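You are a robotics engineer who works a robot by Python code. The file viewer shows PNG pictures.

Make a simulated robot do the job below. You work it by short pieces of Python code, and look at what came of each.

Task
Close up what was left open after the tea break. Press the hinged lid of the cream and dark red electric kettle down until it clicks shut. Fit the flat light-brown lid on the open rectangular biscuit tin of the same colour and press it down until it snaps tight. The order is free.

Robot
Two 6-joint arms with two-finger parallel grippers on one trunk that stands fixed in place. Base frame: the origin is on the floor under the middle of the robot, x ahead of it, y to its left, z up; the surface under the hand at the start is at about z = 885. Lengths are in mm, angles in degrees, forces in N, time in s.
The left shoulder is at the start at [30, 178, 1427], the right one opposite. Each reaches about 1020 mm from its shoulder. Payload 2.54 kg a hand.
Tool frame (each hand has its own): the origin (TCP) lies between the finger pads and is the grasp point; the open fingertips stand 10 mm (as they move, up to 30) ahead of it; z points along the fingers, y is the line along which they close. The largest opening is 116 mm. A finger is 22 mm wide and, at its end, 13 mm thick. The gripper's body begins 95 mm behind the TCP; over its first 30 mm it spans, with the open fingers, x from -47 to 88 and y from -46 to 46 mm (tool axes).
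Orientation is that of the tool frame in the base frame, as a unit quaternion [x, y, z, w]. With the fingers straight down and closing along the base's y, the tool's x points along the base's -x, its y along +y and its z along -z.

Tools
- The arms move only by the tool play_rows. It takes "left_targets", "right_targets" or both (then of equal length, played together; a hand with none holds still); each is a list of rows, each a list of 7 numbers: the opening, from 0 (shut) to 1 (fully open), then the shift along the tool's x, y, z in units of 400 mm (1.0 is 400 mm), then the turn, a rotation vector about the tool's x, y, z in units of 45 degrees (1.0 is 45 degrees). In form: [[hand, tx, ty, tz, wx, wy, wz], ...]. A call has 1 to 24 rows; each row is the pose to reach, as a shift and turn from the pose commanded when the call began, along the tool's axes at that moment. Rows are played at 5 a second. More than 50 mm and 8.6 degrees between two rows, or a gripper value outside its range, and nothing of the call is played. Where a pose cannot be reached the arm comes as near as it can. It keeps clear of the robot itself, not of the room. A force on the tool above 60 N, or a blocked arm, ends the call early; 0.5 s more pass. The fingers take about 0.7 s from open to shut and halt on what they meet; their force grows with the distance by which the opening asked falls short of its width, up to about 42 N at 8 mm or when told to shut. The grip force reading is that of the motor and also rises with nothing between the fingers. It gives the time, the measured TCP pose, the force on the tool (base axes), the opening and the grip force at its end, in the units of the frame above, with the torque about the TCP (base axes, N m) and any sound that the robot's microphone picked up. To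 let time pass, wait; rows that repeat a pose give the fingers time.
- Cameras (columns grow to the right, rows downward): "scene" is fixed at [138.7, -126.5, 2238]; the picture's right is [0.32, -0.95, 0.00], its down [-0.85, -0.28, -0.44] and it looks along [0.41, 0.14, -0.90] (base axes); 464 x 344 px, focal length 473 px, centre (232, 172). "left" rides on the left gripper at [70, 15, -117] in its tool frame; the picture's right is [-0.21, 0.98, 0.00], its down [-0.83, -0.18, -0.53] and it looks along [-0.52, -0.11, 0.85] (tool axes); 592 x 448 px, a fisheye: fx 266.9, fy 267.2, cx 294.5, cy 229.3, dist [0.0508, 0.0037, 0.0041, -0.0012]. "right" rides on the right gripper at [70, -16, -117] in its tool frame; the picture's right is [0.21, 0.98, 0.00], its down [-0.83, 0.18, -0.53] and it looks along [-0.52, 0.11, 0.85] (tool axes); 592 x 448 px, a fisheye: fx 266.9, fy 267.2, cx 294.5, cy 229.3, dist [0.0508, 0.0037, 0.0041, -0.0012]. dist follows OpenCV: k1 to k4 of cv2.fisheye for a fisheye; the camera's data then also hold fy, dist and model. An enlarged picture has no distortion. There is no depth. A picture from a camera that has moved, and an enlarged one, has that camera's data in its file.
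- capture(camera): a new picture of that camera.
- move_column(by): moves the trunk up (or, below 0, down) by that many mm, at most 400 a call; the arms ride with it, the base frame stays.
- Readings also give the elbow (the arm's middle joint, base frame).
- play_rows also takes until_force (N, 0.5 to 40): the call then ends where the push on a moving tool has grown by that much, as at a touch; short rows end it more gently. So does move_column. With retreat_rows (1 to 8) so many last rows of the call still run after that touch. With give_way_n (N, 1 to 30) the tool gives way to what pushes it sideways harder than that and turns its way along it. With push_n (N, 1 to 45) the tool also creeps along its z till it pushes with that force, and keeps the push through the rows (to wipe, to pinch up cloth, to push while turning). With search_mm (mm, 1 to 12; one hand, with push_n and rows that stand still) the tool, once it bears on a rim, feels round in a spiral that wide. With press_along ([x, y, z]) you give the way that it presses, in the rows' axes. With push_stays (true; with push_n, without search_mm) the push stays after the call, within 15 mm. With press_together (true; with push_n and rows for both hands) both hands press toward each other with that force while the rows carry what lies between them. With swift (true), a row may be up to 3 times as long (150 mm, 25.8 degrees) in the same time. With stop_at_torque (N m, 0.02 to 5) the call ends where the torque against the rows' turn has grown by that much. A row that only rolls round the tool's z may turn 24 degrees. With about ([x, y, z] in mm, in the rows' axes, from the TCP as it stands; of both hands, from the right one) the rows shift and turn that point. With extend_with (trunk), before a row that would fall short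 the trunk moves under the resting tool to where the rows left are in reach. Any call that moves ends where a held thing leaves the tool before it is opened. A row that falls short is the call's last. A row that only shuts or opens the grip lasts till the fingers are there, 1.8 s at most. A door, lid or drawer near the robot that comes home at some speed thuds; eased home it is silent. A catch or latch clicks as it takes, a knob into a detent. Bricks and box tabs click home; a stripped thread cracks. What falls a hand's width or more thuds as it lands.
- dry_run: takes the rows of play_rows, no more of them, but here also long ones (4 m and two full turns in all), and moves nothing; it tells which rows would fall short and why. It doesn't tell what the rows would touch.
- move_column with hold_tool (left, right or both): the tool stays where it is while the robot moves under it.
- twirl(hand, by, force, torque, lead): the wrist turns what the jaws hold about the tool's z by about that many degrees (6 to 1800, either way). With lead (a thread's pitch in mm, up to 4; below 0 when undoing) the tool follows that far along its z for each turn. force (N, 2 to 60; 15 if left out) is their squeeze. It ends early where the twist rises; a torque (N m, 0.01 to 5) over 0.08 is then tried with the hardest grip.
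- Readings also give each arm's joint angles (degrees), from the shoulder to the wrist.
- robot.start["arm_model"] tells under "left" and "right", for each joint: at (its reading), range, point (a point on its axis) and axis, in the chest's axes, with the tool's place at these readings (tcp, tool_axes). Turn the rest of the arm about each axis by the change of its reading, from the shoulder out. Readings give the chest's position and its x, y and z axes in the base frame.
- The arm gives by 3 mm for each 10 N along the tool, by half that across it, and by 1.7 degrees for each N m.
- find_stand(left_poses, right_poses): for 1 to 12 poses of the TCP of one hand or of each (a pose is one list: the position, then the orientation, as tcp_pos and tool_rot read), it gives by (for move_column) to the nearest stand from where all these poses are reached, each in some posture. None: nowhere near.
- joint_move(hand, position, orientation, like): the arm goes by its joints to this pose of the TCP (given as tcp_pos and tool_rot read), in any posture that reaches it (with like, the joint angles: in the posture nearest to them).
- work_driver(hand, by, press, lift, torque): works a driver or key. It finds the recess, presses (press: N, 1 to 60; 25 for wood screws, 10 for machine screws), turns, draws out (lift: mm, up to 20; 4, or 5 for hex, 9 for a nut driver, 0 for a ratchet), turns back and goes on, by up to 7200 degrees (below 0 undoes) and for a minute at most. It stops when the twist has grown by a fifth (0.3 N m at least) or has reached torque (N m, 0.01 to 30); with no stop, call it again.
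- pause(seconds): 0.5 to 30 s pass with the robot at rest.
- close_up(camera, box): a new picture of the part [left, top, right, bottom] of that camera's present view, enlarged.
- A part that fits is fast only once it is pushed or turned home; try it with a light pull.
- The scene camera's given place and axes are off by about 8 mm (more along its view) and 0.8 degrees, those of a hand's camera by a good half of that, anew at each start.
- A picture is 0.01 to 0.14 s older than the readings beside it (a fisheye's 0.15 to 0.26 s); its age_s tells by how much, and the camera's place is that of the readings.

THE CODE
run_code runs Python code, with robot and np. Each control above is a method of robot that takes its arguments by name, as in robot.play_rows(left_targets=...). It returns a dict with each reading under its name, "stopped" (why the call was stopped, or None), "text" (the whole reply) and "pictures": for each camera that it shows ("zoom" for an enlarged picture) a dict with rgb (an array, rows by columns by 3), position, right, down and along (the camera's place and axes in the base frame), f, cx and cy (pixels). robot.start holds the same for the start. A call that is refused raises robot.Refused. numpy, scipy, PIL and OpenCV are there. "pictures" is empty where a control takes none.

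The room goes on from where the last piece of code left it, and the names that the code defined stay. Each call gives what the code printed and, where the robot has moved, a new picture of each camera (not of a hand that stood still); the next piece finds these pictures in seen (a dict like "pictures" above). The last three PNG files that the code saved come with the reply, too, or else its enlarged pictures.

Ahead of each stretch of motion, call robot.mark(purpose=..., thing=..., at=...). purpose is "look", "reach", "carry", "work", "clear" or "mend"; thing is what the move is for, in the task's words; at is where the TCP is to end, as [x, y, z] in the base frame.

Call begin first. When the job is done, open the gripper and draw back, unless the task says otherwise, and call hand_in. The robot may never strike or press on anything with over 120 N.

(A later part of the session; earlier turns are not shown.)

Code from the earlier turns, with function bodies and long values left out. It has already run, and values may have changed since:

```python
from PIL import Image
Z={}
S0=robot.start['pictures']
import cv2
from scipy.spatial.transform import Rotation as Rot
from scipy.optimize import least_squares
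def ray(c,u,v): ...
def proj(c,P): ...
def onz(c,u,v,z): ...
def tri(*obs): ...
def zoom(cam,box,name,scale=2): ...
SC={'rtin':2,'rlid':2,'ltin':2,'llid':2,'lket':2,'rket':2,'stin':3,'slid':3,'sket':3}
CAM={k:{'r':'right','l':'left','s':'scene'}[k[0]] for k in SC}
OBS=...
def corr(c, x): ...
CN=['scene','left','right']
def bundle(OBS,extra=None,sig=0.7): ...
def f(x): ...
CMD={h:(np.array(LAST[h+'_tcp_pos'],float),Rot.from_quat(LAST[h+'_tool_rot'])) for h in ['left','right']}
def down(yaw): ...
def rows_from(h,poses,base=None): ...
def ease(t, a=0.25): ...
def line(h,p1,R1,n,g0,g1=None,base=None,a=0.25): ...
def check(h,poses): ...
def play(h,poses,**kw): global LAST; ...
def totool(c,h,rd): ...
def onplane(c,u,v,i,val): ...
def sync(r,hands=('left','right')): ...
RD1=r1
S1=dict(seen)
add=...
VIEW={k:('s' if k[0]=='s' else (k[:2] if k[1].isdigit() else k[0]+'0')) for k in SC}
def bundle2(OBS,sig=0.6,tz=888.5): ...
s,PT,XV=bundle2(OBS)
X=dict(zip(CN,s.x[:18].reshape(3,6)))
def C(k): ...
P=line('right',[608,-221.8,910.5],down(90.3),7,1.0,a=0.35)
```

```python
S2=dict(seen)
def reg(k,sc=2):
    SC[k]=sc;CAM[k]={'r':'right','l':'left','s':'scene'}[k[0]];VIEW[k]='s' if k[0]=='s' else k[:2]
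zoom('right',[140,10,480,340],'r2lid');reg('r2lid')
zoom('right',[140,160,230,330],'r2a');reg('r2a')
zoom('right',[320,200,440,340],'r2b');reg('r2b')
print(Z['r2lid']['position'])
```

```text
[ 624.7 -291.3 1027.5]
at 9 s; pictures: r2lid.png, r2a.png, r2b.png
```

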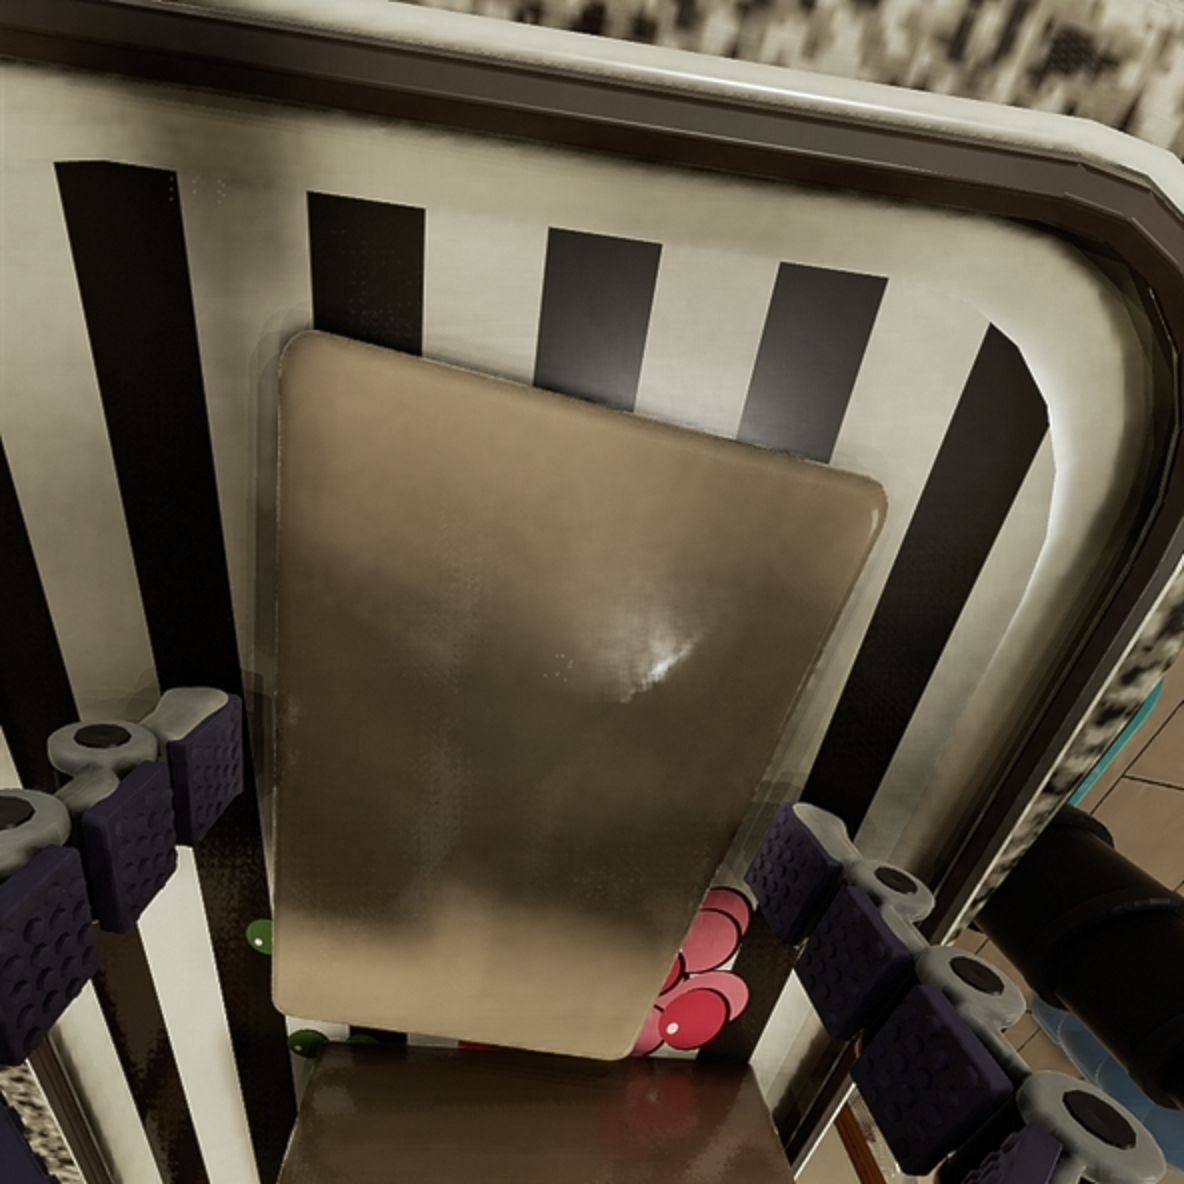

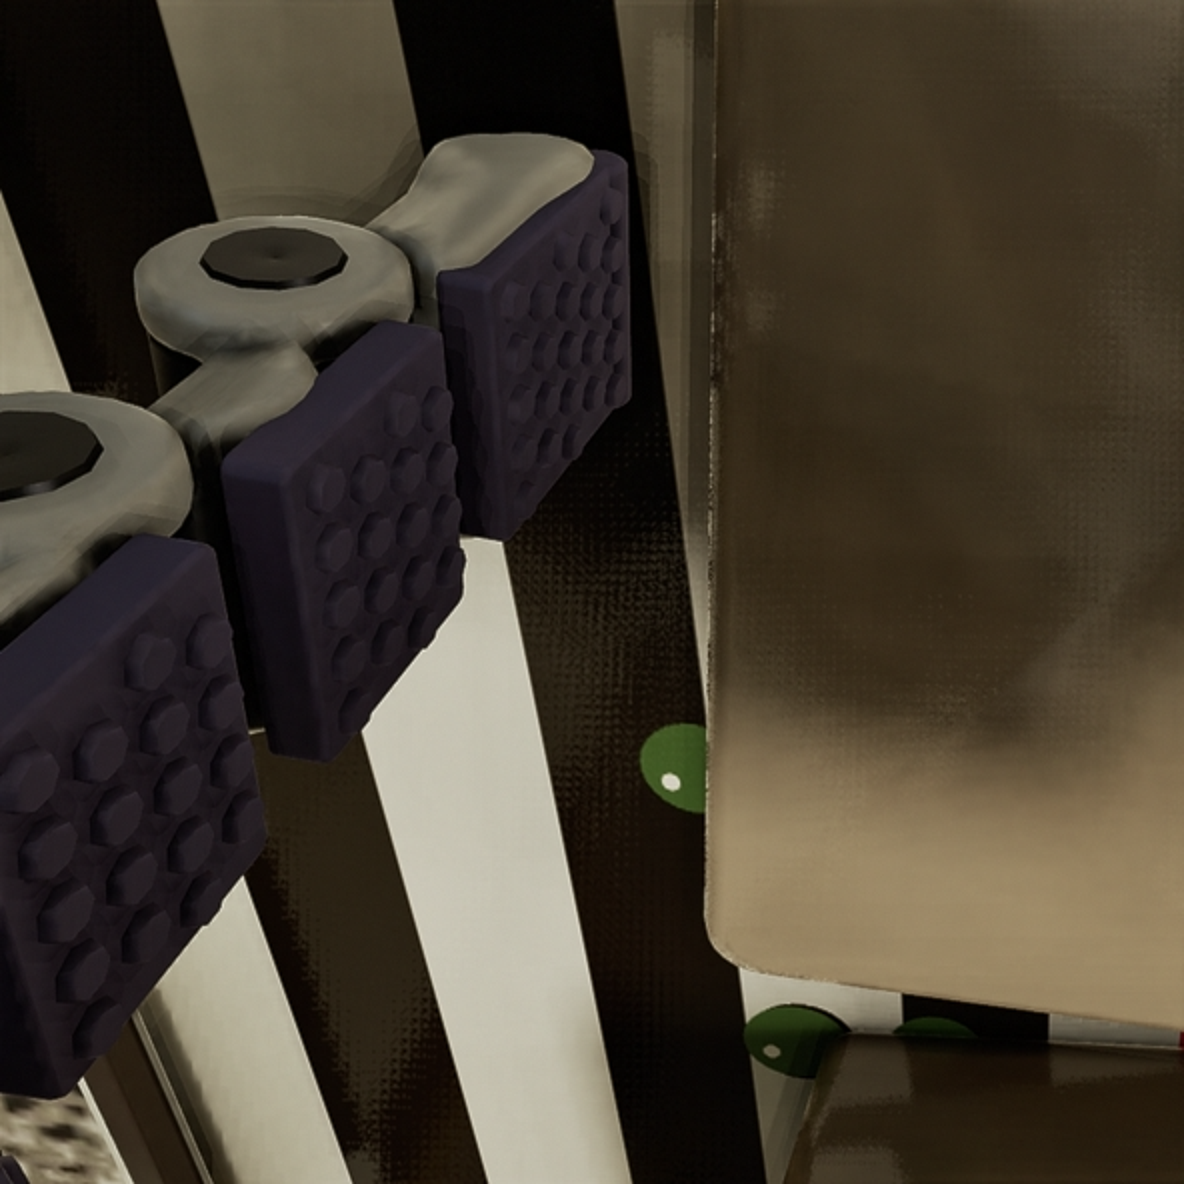

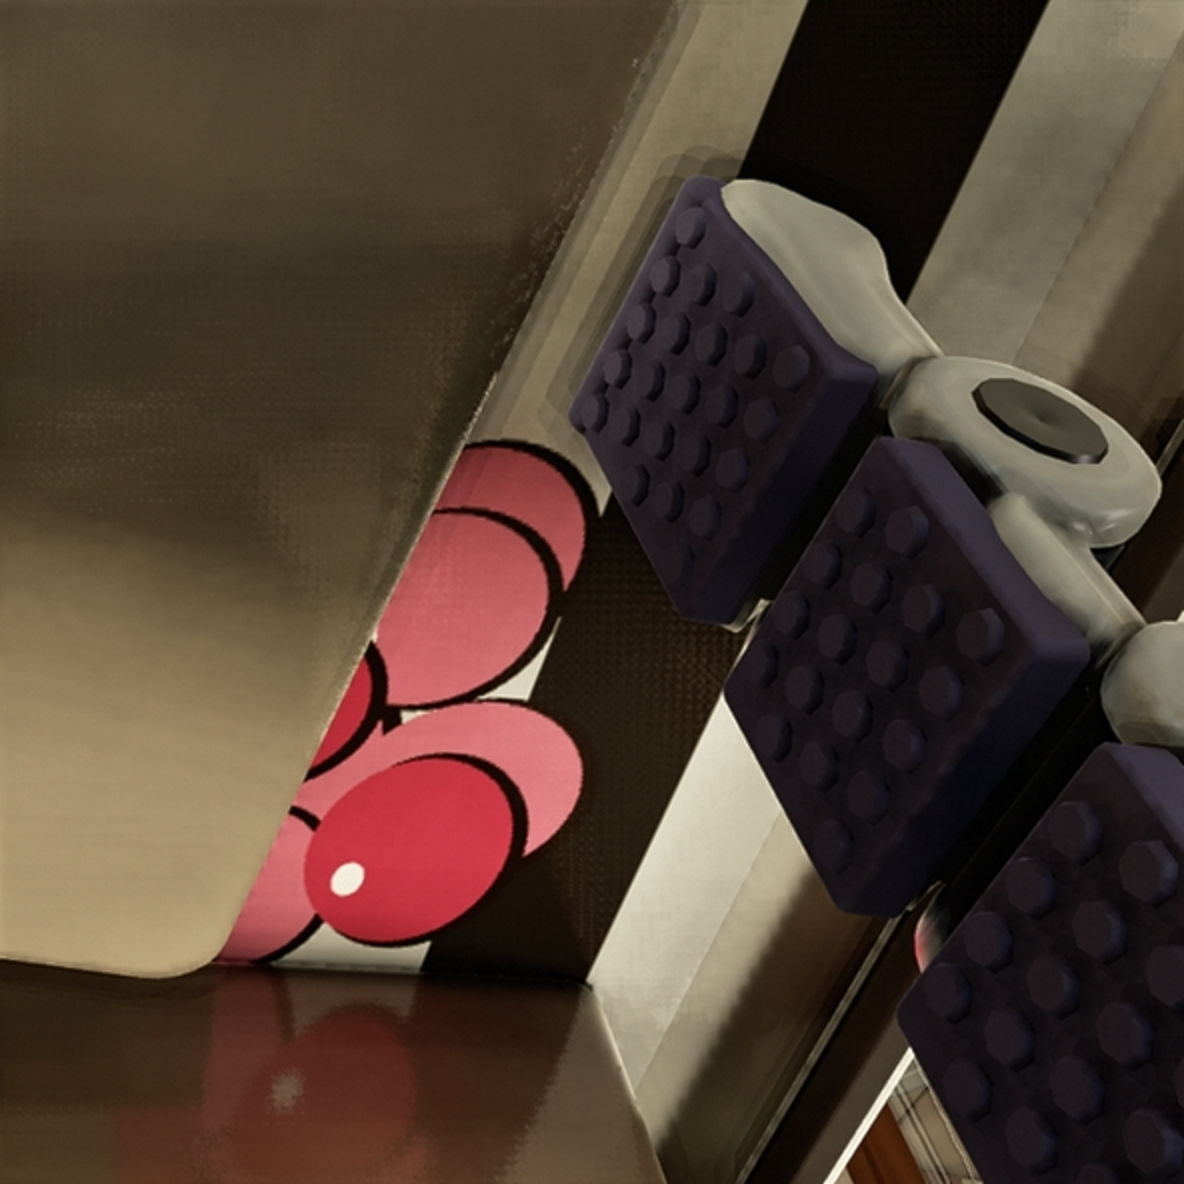

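```python
add={'t_R1f':[('r2lid',990,322)],'t_R2n':[('r2lid',888,279)],'t_R2f':[('r2lid',780,262)],'t_R3n':[('r2lid',662,244)],'t_R4n':[('r2lid',425,209)],'t_R5n':[('r2lid',177,172)],'t_R5f':[('r2lid',54,163)],
't_g1':[('r2lid',672,1028),('r2b',347,879)],'t_g3':[('r2lid',259,941),('r2a',671,782)]}
for n in add: OBS[n]=OBS[n]+add[n]
OBS['t_g5']=[('r2a',771,1051),('r1tin',213,202),('rtin',177,917)][:2]
s,PT,XV=bundle2(OBS);X=dict(zip(CN,s.x[:18].reshape(3,6)))
for n in PT:
    if n.startswith('tin'): print(n,PT[n])
for z in [904,906,908,910]:
    print(z)
    print(np.array([onz(C('r1lid'),u/2,v/2,z)[:2] for u,v in [(328,220),(265,990),(295,1028),(695,1098),(728,1078),(960,372),(935,328),(375,181)]]).T)
    print(np.array([onz(C('r2lid'),u/2,v/2,z)[:2] for u,v in [(278,375),(272,990),(295,1017),(605,1060),(636,1045),(886,515),(865,478),(322,331)]]).T)
# pad tips
print('tips')
for k,u,v,xx in [('r2a',627,162,609+58),('r2a',631,404,609+58),('r2b',688,180,609-58),('r2b',569,413,609-58)]:
    print(onplane(C(k),u/2,v/2,0,xx))
```

```text
cost 39.75306133170181 max 2.0874800682344197 tray z 889.8837035201351
[[ 5.78 -2.33 -2.55 -0.11  1.25 -0.2 ]
 [ 0.29  0.16 -0.54 -0.51  0.2   0.2 ]
 [ 0.86 -1.45  3.08 -0.13  0.25  0.06]]
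['l0', 'l1', 'r0', 'r1', 'r2']
[[ 0.16  0.16  0.26 -0.05  0.04 -0.04]
 [-0.14 -0.15 -0.28  0.01 -0.02  0.06]
 [ 0.05  0.06 -0.16 -0.02  0.02 -0.14]
 [-1.19  0.08  1.01  0.02 -0.06  0.07]
 [ 1.2  -0.24 -0.65 -0.01  0.06  0.06]]
tin_nr [ 510.34 -129.78  985.03]
tin_nl [499.09 -44.94 985.08]
tin_fl [633.5  -26.77 985.54]
tin_fr [ 644.99 -111.49  985.32]
904
[[ 659.43  658.88  651.84  562.36  556.6   558.19  564.36  653.06]
 [-289.41 -151.41 -143.21 -143.69 -150.53 -291.06 -295.94 -295.74]]
[[ 659.88  659.25  652.89  563.21  556.37  557.62  563.96  653.52]
 [-288.87 -150.02 -140.43 -140.64 -149.02 -291.17 -295.53 -295.82]]
906
[[ 659.07  658.53  651.56  562.88  557.18  558.76  564.87  652.76]
 [-289.43 -152.69 -144.56 -145.04 -151.81 -291.06 -295.89 -295.7 ]]
[[ 659.26  658.65  652.39  564.19  557.47  558.7   564.94  653.01]
 [-288.92 -152.37 -142.94 -143.15 -151.39 -291.18 -295.47 -295.76]]
908
[[ 658.72  658.17  651.27  563.41  557.76  559.32  565.38  652.46]
 [-289.44 -153.96 -145.9  -146.38 -153.09 -291.06 -295.85 -295.66]]
[[ 658.65  658.04  651.89  565.18  558.57  559.78  565.91  652.5 ]
 [-288.97 -154.73 -145.45 -145.66 -153.76 -291.19 -295.4  -295.69]]
910
[[ 658.36  657.82  650.98  563.93  558.34  559.88  565.88  652.17]
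 [-289.46 -155.23 -147.25 -147.72 -154.37 -291.06 -295.81 -295.61]]
[[ 658.03  657.43  651.39  566.17  559.67  560.86  566.89  651.99]
 [-289.02 -157.08 -147.97 -148.17 -156.13 -291.2  -295.34 -295.63]]
tips
[ 667.   -232.36  901.82]
[ 667.   -209.54  901.75]
[ 551.   -234.39  905.18]
[ 551.   -213.36  905.26]
at 9 s; pictures: none, as the robot has not moved
```

```python
robot.mark(purpose='reach',thing='flat light-brown lid',at=[608,-221,907])
p0,R0=CMD['right']
p1=p0+np.array([-0.5,1.0,-3.3])
P=[(0.94,p0+(p1-p0)*0.6,R0),(0.88,p1,R0),(0.82,p1,R0),(0.78,p1,R0)]
r3=play('right',P)
zoom('right',[140,10,480,340],'r3lid');reg('r3lid')
```

```text
time: 10.1
left_tcp_pos: [557.3, 242.4, 1208.9]
left_tool_rot: [0.0, 1.0, 0.001, -0.001]
left_wrist_force: [0.0, -0.5, -0.1]
left_mean force: [0.03, -0.23, -0.21]
left_torque: [0.03, 0.0, 0.02]
left_width: 116.0
left_gripper_force: 0.1
left_joint angles: [7.0, 22.6, 0.0, 116.9, 0.0, 89.9, -6.9]
left_elbow: [165.2, 195.3, 1606.4]
right_tcp_pos: [608.7, -221.0, 908.4]
right_tool_rot: [0.71, -0.704, 0.0, 0.0]
right_wrist_force: [0.4, -0.2, 1.0]
right_mean force: [0.34, -0.18, 1.2]
right_torque: [0.14, 0.09, -0.07]
right_width: 99.5
right_gripper_force: 39.7
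right_joint angles: [4.2, 62.8, 0.0, 150.2, 0.0, 89.9, -94.7]
right_elbow: [341.5, -201.1, 1440.0]
right joints allow a turn about the tool's z of: [260.0, -70.0]
trunk travel left (down, up): [-325.0, 215.0]
chest position: [5.0, 0.6, 1276.6]
chest axes: [[1.0, 0.0, -0.0033], [0.0, 1.0, 0.0], [0.0033, 0.0, 1.0]]
at 10 s; pictures: scene, right, r3lid.png
```

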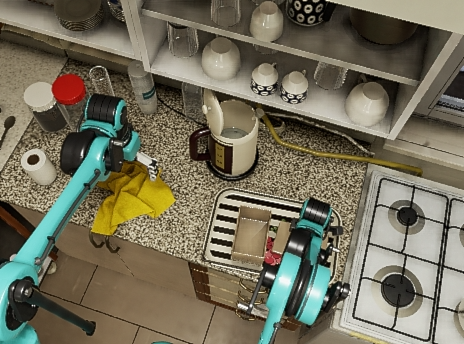

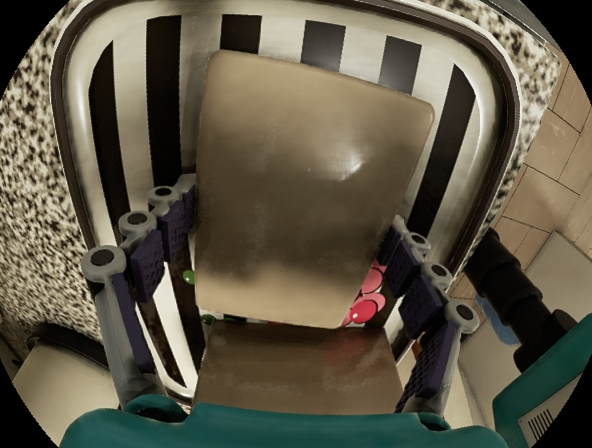

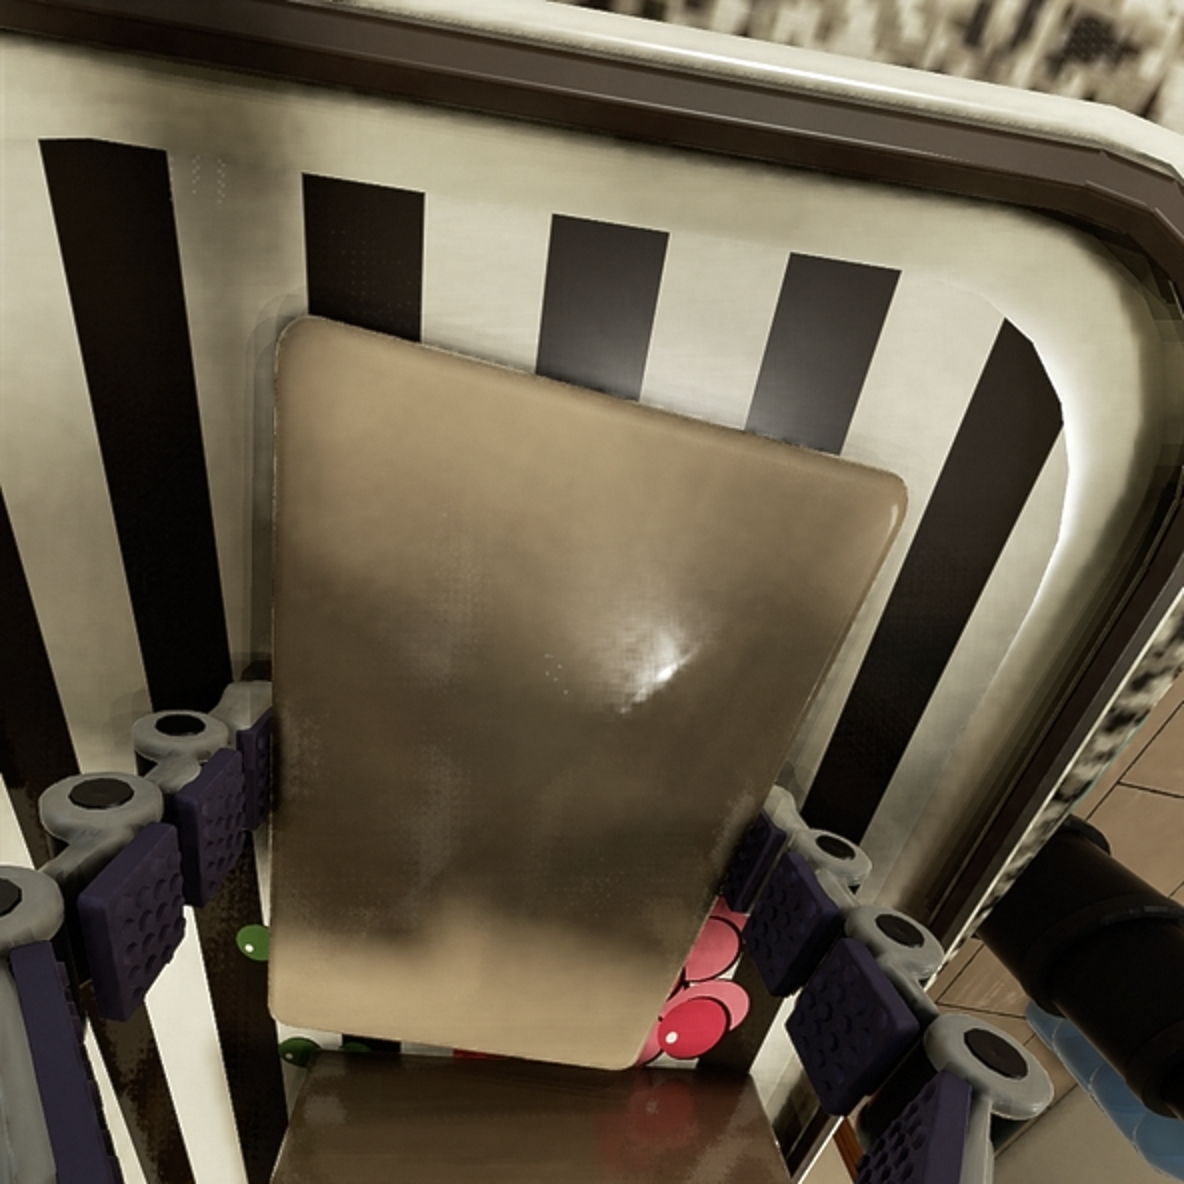

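```python
G=0.78
TIN=np.mean([PT[n] for n in ['tin_nr','tin_nl','tin_fl','tin_fr']],0);print(TIN)
robot.mark(purpose='carry',thing='flat light-brown lid',at=[572,-78,1013])
p0,R0=CMD['right']
def sm(t): t=min(1,max(0,t));return t*t*(3-2*t)
N=20;P=[]
goal=np.array([571.3,-78.8,1013.5])
for i in range(1,N+1):
    a=sm((i-5)/13);zz=p0[2]+(1032-p0[2])*sm(i/8)+(goal[2]-1032)*sm((i-13)/7)
    y=90.3+(7.7-90.3)*ease(min(1,max(0,(i-4)/14)),0.25)
    P.append((G,np.r_[p0[:2]+(goal[:2]-p0[:2])*a,zz],down(y)))
    # clearance of the lid outline to the tin while it is below the rim
    if zz-18<995:
        c=np.array([P[-1][1][:2]+Rot.from_euler('z',y,degrees=True).apply([sx*75,sy*50,0])[:2] for sx in(-1,1) for sy in(-1,1)])
        q=Rot.from_euler('z',-7.7,degrees=True).apply(np.c_[c-TIN[:2],np.zeros(4)])
        print(i,round(zz),'gap',round(-46-q[:,1].max(),1))
print(check('right',P))
d=robot.dry_run(right_targets=rows_from('right',P))['text'];print(d)
if 'would fall short' not in d: r4=play('right',P)
```

```text
[571.98 -78.24 985.24]
1 913 gap 19.2
2 927 gap 19.2
3 947 gap 19.2
4 970 gap 19.2
5 993 gap 18.4
6 1012 gap 13.9
[22.9  7.9]
every row is in reach
time: 14.7
left_tcp_pos: [557.8, 242.9, 1209.0]
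left_tool_rot: [0.0, 1.0, 0.001, -0.001]
left_wrist_force: [0.3, 0.0, -0.6]
left_torque: [-0.01, -0.02, 0.0]
left_width: 116.0
left_gripper_force: 0.0
left_joint angles: [6.9, 22.6, 0.0, 116.8, 0.0, 89.9, -6.9]
left_elbow: [165.2, 195.3, 1606.4]
right_tcp_pos: [571.1, -77.4, 1013.7]
right_tool_rot: [-0.068, 0.998, 0.0, 0.0]
right_wrist_force: [0.0, -0.4, 0.1]
right_torque: [0.02, 0.0, 0.03]
right_width: 99.5
right_gripper_force: 40.2
right_joint angles: [-10.6, 45.6, 0.0, 143.7, -0.1, 89.8, 2.8]
right_elbow: [276.9, -132.1, 1524.1]
right joints allow a turn about the tool's z of: [170.0, -170.0]
trunk travel left (down, up): [-325.0, 215.0]
chest position: [5.0, 1.1, 1276.6]
chest axes: [[1.0, 0.0, -0.0033], [0.0, 1.0, -0.0005], [0.0033, 0.0005, 1.0]]
at 15 s; pictures: scene, right
```

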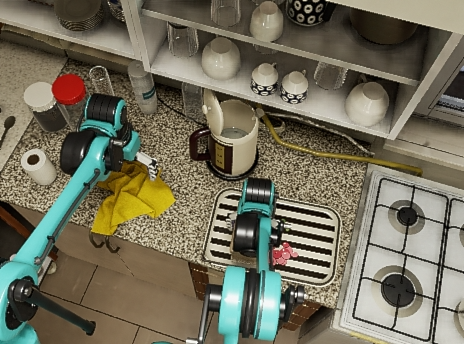

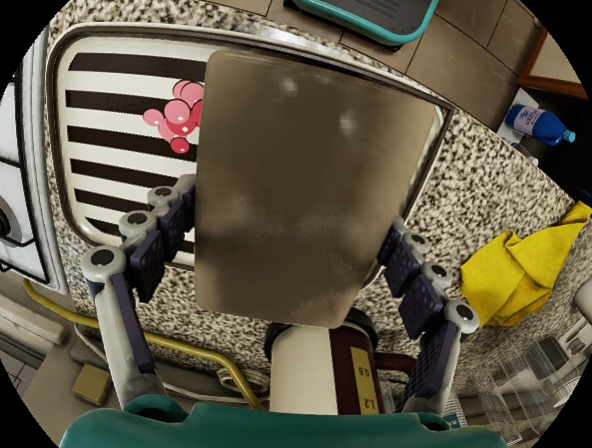

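```python
S4=dict(seen)
zoom('right',[140,10,480,340],'r4lid');reg('r4lid')
zoom('right',[55,40,225,250],'r4tray');reg('r4tray')
zoom('left',[45,115,180,255],'l4tin');reg('l4tin')
```

```text
at 15 s; pictures: r4lid.png, r4tray.png, l4tin.png
```

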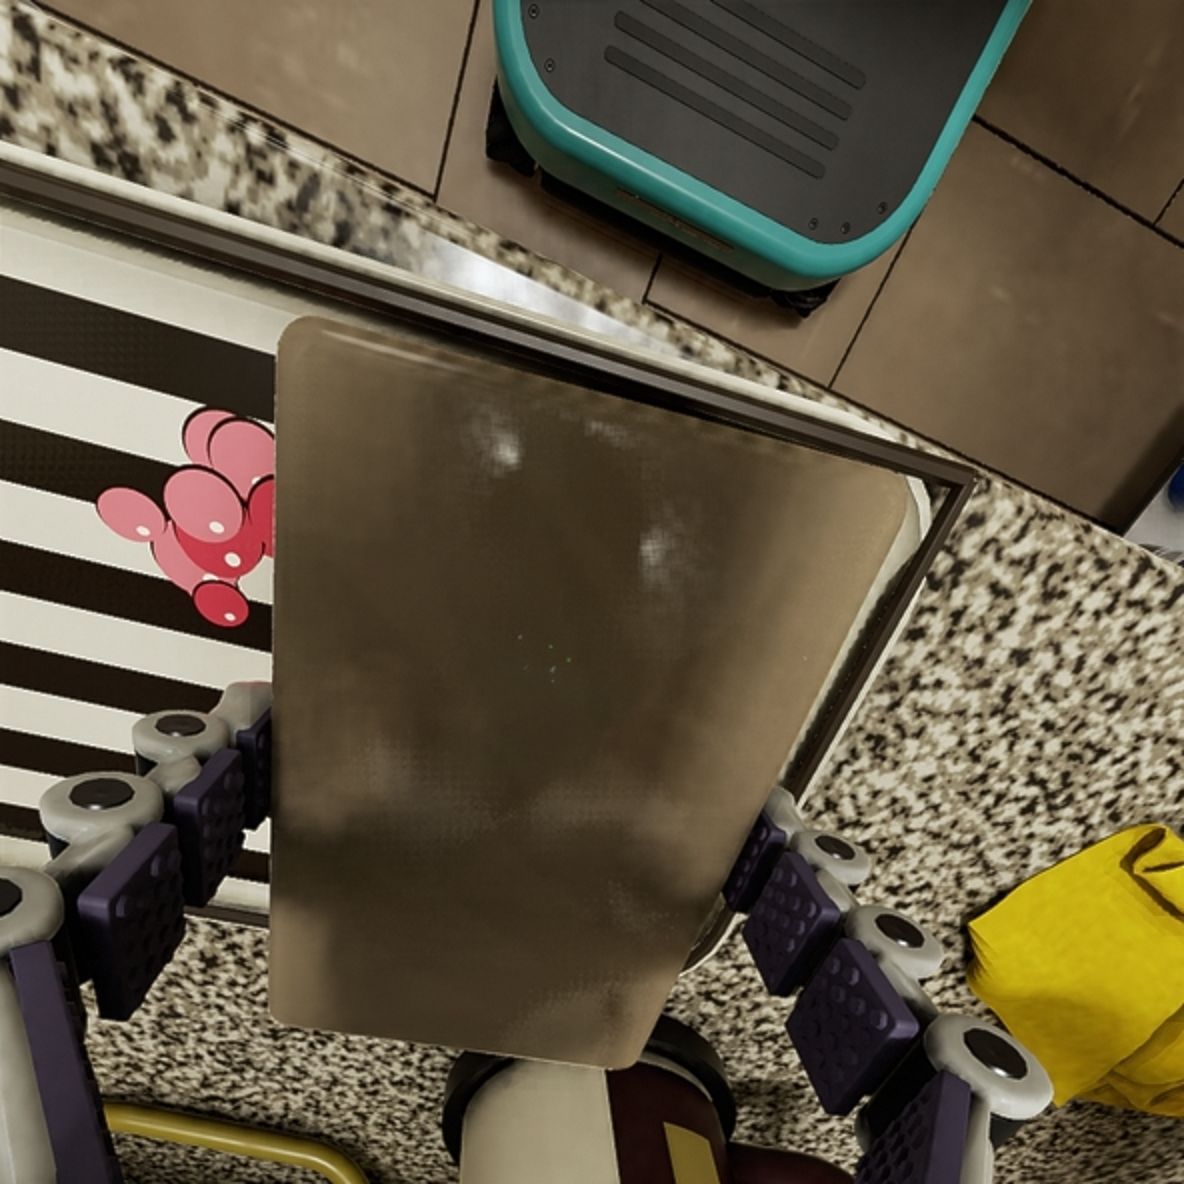

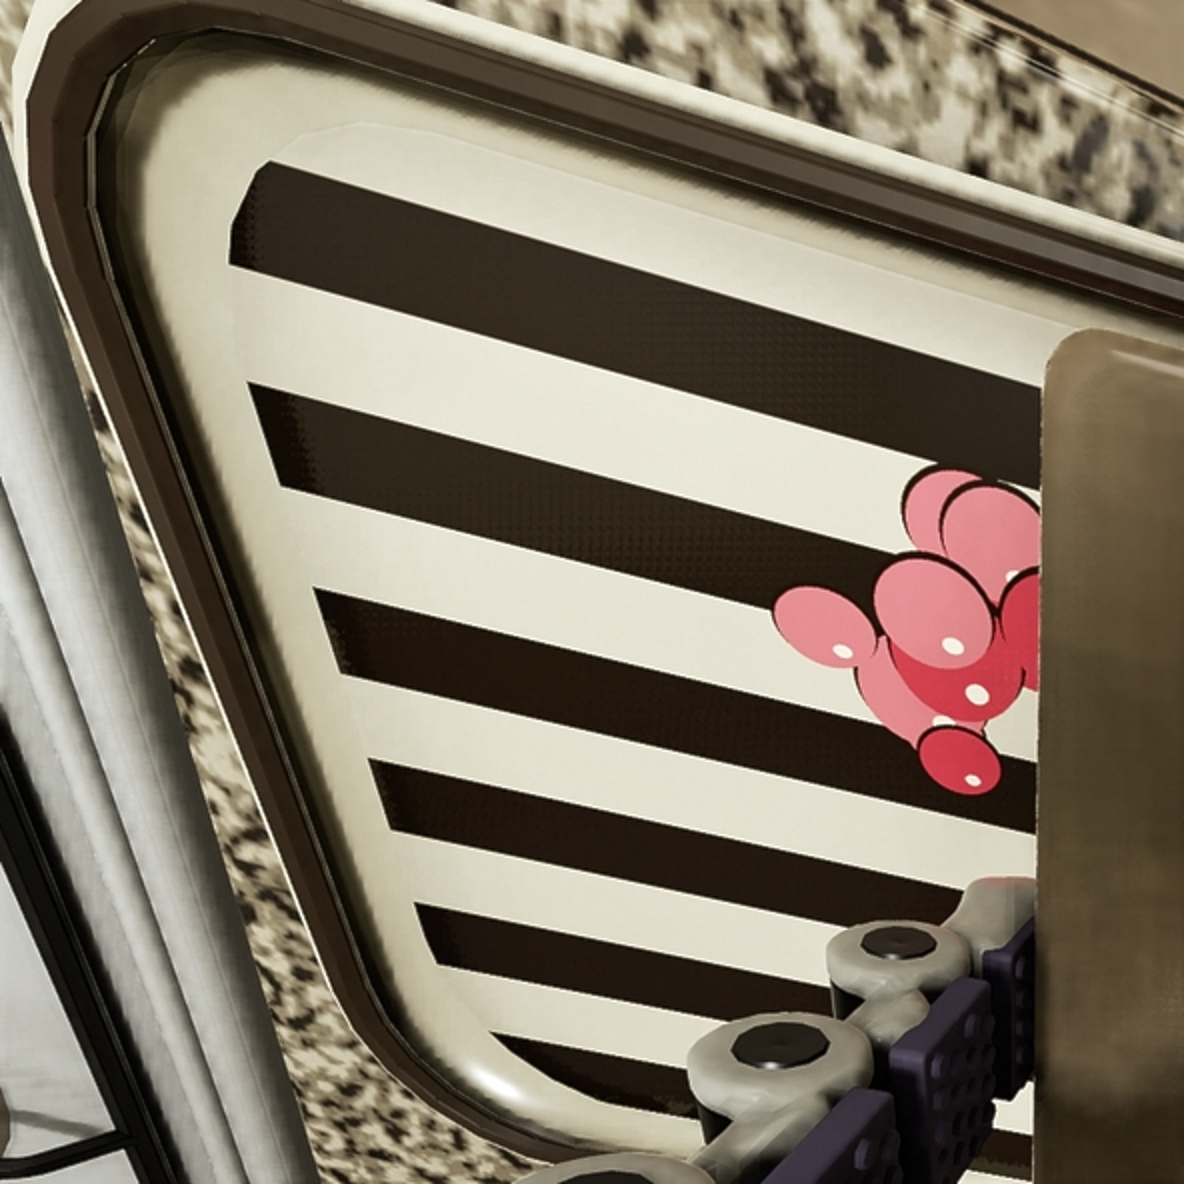

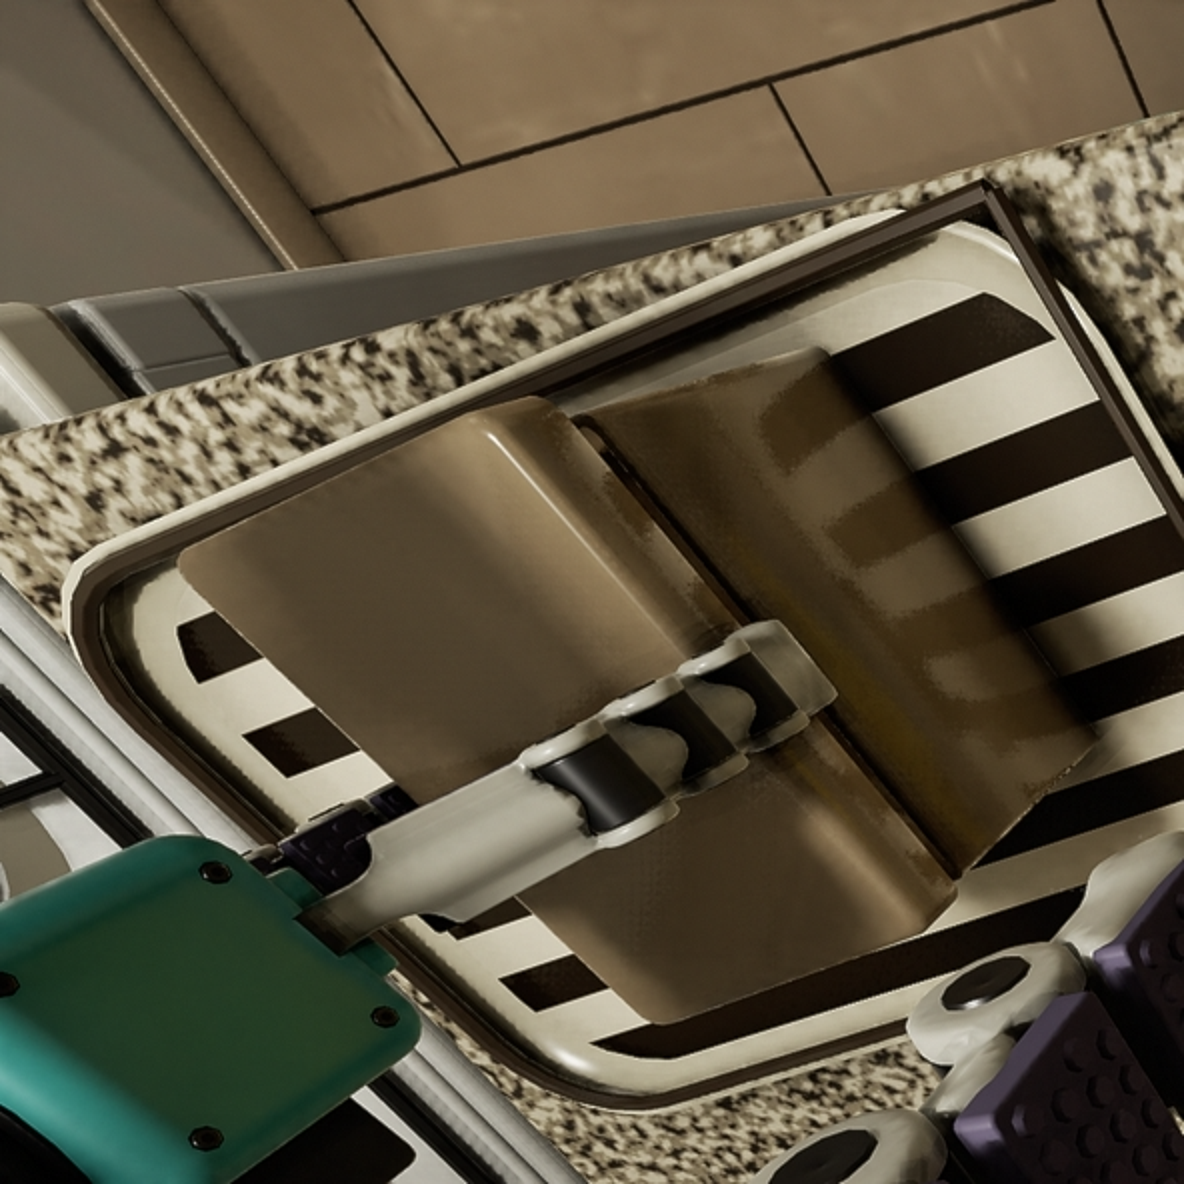

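```python
add={'t_R1f':[('r4tray',229,264),('r3lid',1005,319),('l4tin',197,684)],'t_R1n':[('r4tray',271,160),('l4tin',176,627)],'t_R2n':[('r4tray',247,381),('r3lid',901,270),('l4tin',242,735)],'t_R2f':[('r4tray',280,486),('r3lid',790,253),('l4tin',287,778)],
't_R3n':[('r4tray',313,587),('r3lid',669,233)],'t_R4n':[('r4tray',368,758),('r3lid',424,193)],'t_R5n':[('r4tray',414,902),('r3lid',167,151),('l4tin',498,980)],'t_R5f':[('r4tray',437,963),('r3lid',39,141),('l4tin',536,1012)],'t_R6n':[('r4tray',491,1033),('l4tin',591,1044)],
't_g1':[('r3lid',671,1036)],'t_g3':[('r3lid',249,948)],'t_L1f':[('l4tin',1053,339)],'t_L1n':[('l4tin',985,293)]}
for n in add: OBS[n]=OBS[n]+add[n]
OBS['t_R3f']=[('r4tray',341,673),('r3lid',553,214),('r2lid',549,228),('r1lid',601,72),('slid',1143,663)]
OBS['t_R4f']=[('r4tray',391,830),('r3lid',302,173),('r2lid',307,191),('r1lid',356,37),('slid',1165,488)]
OBS['t_g6']=[('r4tray',1011,575),('rlid',878,335),('r1lid',783,957)]
OBS['k_band']+=[]
s,PT,XV=bundle2(OBS);X=dict(zip(CN,s.x[:18].reshape(3,6)))
T=np.array([PT[n] for n in ['tin_nr','tin_nl','tin_fl','tin_fr']]);TIN=T.mean(0)
e1=(T[2]+T[3]-T[0]-T[1])/2;e2=(T[1]+T[2]-T[0]-T[3])/2
print('tin',TIN,np.degrees(np.arctan2(e1[1],e1[0])),np.degrees(np.arctan2(-e2[0],e2[1])),np.linalg.norm(e1),np.linalg.norm(e2))
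outl=[(275,360),(269,1000),(292,1026),(612,1069),(644,1052),(906,505),(880,465),(315,317)]
def lidfit(k,z):
    Q=np.array([onz(C(k),u/2,v/2,z)[:2] for u,v in outl])
    a=Q[1]-Q[0]+Q[4]-Q[5];a/=np.linalg.norm(a);b=np.array([-a[1],a[0]])
    A=Q@a;B=Q@b
    ca=(A[2]+A[3]+A[6]+A[7])/4;cb=(B[0]+B[1]+B[4]+B[5])/4
    return ca*a+cb*b,np.degrees(np.arctan2(a[1],a[0])),(A[2]+A[3]-A[6]-A[7])/2,(B[4]+B[5]-B[0]-B[1])/2
dz=C('r4lid')['position'][2]-C('r3lid')['position'][2];print('dz',dz)
for z in [906,908,910]: print(lidfit('r3lid',z),lidfit('r4lid',z+dz))
```

```text
cost 50.61776838413825 max 2.2472737562045118 tray z 890.1469321197804
[[ 5.98 -2.32 -2.29 -0.1   1.24 -0.19]
 [ 0.55  0.11 -0.39 -0.53  0.2   0.19]
 [ 0.25 -1.49  3.37 -0.11  0.29  0.08]]
['l0', 'l1', 'l4', 'r0', 'r1', 'r2', 'r3', 'r4']
[[ 0.07  0.26  0.27 -0.04  0.04 -0.04]
 [-0.23 -0.06 -0.27  0.02 -0.03  0.06]
 [ 0.2  -0.19 -0.02 -0.02  0.01 -0.01]
 [ 0.29  0.18 -0.21 -0.04  0.02 -0.14]
 [-0.95  0.43  0.76  0.02 -0.07  0.07]
 [ 1.52  0.1  -0.97 -0.02  0.04  0.06]
 [-0.35 -0.51  0.25  0.01  0.04 -0.02]
 [-0.28 -0.3   0.25  0.02 -0.01  0.02]]
tin [572.18 -78.1  985.37] 7.709250793377552 7.638754613213792 135.7219082201947 85.51534562718807
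dz 105.91353105246822
(array([ 607.34, -219.52]), np.float64(90.90176273181125), np.float64(153.23250495744168), np.float64(101.35740364104367)) (array([572.06, -77.02]), np.float64(8.28830115916014), np.float64(153.50584871639376), np.float64(101.42729575835696))
(array([ 607.61, -220.74]), np.float64(90.90176273181126), np.float64(150.5761147591605), np.float64(99.60030377747302)) (array([570.88, -77.45]), np.float64(8.288301159160138), np.float64(150.84471991723774), np.float64(99.66898426716588))
(array([ 607.88, -221.96]), np.float64(90.90176273181125), np.float64(147.9197245608793), np.float64(97.84320391390236)) (array([569.69, -77.88]), np.float64(8.288301159160135), np.float64(148.1835911180818), np.float64(97.91067277597477))
at 15 s; pictures: none, as the robot has not moved
```

```python
def rrect(c,yaw,L,W,z,r):
    pts=[]
    for k,(sx,sy) in enumerate([(1,1),(-1,1),(-1,-1),(1,-1)]):
        for t in np.linspace(0,90,6):
            a=np.radians(90*k+t);pts.append([sx*(L/2-r)+r*np.cos(a),sy*(W/2-r)+r*np.sin(a),0])
    return Rot.from_euler('z',yaw,degrees=True).apply(pts)+[c[0],c[1],z]
def overlay(k,curves,name,sc=2):
    im=cv2.resize(Z[k]['rgb'],None,fx=sc,fy=sc,interpolation=cv2.INTER_CUBIC)
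    im=np.ascontiguousarray((255*(im/255.)**0.75).astype(np.uint8))
    for Pp,col in curves:
        uv=proj(C(k),Pp)*sc-0.5
        cv2.polylines(im,[np.round(uv*16).astype(np.int32)],True,col,1,cv2.LINE_AA,4)
    Image.fromarray(im).save(name)
zoom('left',[95,130,140,175],'l4a');reg('l4a')
zoom('left',[110,190,155,235],'l4b');reg('l4b')
lc=[570.9,-77.45]
cv=[(rrect(lc,8.3,150.3,99.6,996,6),(0,255,0)),(rrect(lc,8.3,150.3,99.6,1013,6),(0,255,255)),(rrect(TIN,7.7,140.5,90.3,985,3),(255,0,0))]
overlay('l4tin',cv,'o1.png');overlay('l4a',cv,'o2.png');overlay('l4b',cv,'o3.png')
```

```text
at 15 s; pictures: o1.png, o2.png, o3.png
```

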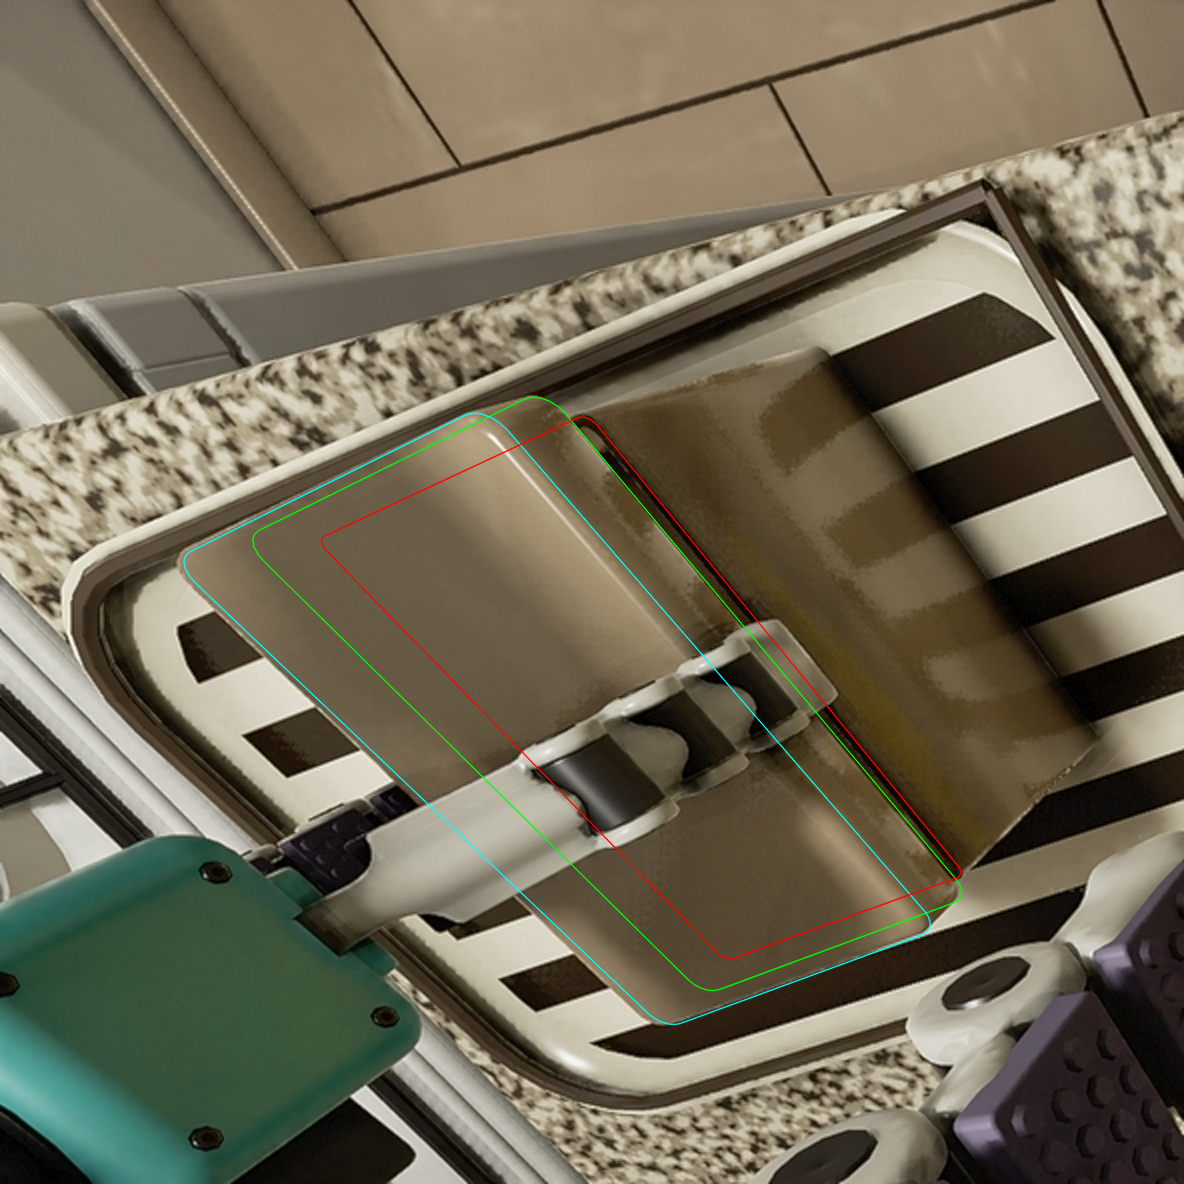

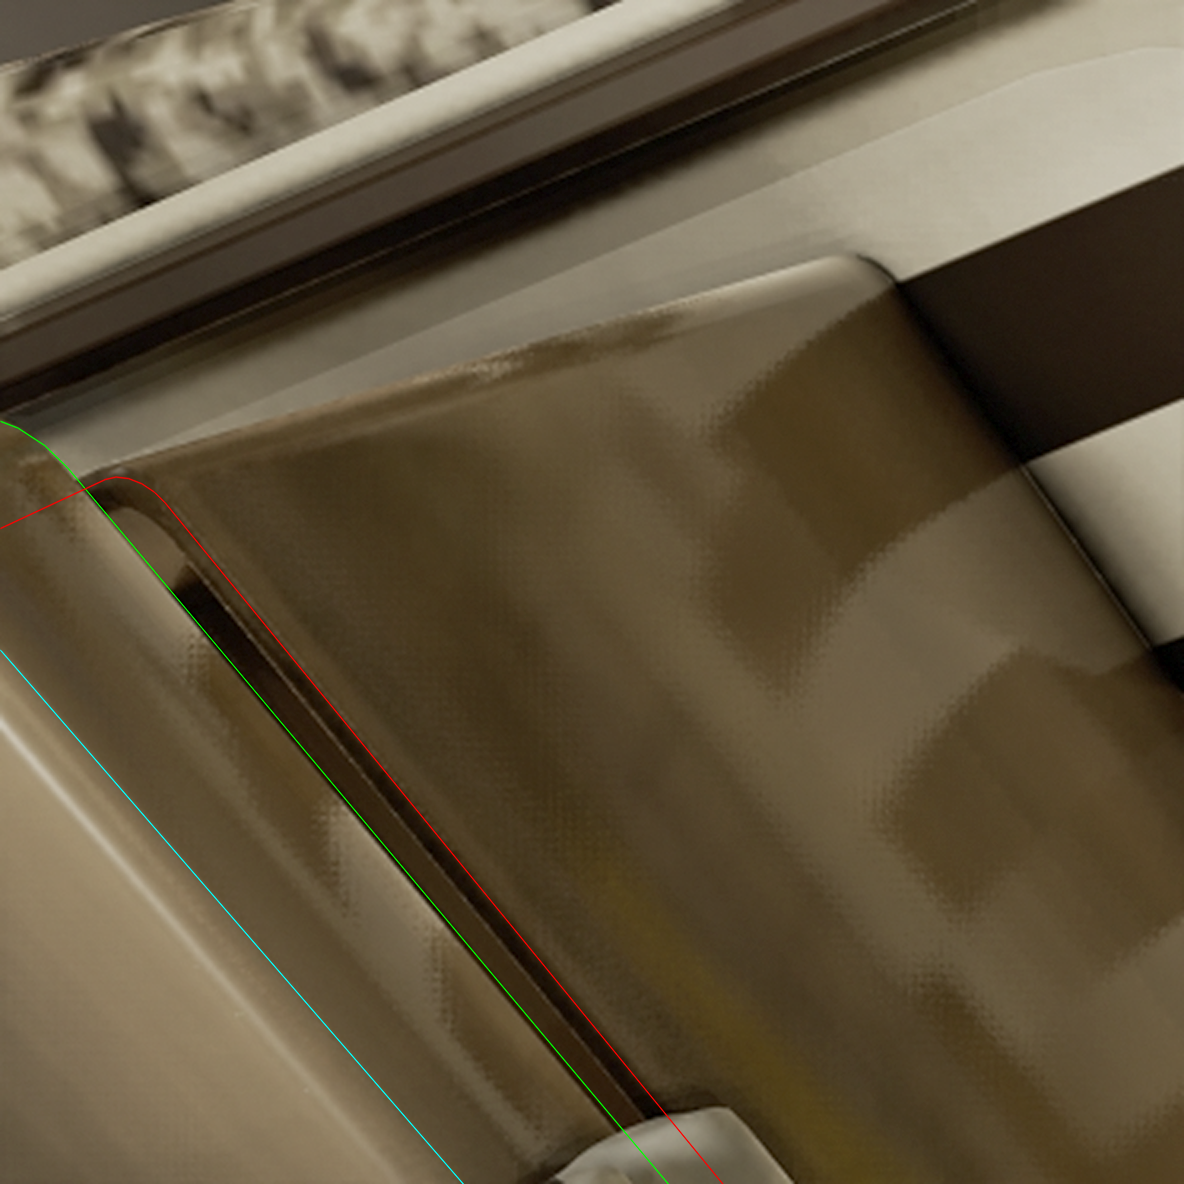

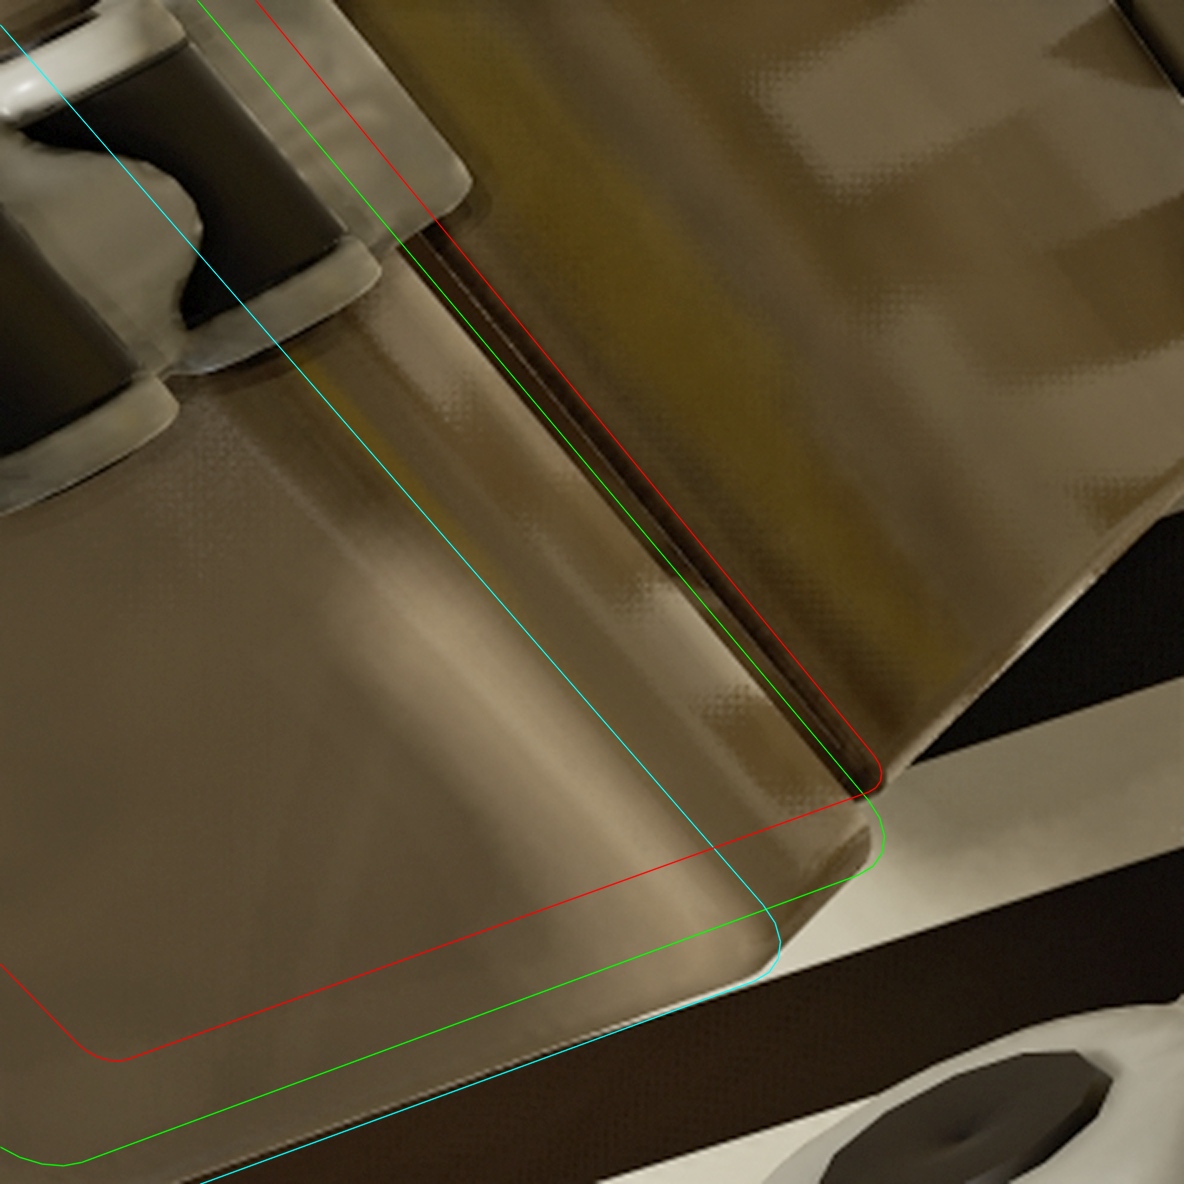

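```python
robot.mark(purpose='carry',thing='flat light-brown lid',at=[572.5,-78.5,988])
p0,R0=CMD['right'];R1=down(7.7-0.45);dxy=np.array([1.4,-0.45,0])
P=[(G,p0+dxy*0.7+[0,0,-2],R1)]+[(G,p0+dxy+[0,0,-d],R1) for d in np.arange(5,33,3.0)]
PXY=(p0+dxy)[:2]
r5=play('right',P,until_force=6)
zoom('left',[45,115,180,255],'l5tin');reg('l5tin')
```

```text
time: 17.3
left_tcp_pos: [557.8, 242.6, 1208.0]
left_tool_rot: [0.0, 1.0, 0.001, -0.001]
left_wrist_force: [-1.5, 0.5, -0.4]
left_torque: [-0.01, -0.01, 0.01]
left_width: 116.0
left_gripper_force: 0.0
left_joint angles: [6.9, 22.7, 0.0, 116.8, 0.0, 89.9, -6.9]
left_elbow: [165.2, 195.3, 1606.4]
right_tcp_pos: [573.0, -78.5, 989.6]
right_tool_rot: [-0.064, 0.998, -0.001, 0.0]
right_wrist_force: [-0.1, -0.1, -0.4]
right_torque: [-0.01, 0.0, -0.01]
right_width: 99.5
right_gripper_force: 40.2
right_joint angles: [-10.5, 49.1, 0.0, 146.3, -0.1, 89.8, 3.2]
right_elbow: [292.7, -129.3, 1507.9]
right joints allow a turn about the tool's z of: [170.0, -170.0]
trunk travel left (down, up): [-325.0, 215.0]
chest position: [5.1, 1.1, 1276.5]
chest axes: [[1.0, 0.0, -0.0034], [0.0, 1.0, -0.0005], [0.0034, 0.0005, 1.0]]
stopped in row 11 (right hand): the force on the tool changed by as much as was asked; the commanded pose now lies on the row's line, as far along as the tool got
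at 17 s; pictures: scene, right, l5tin.png
```

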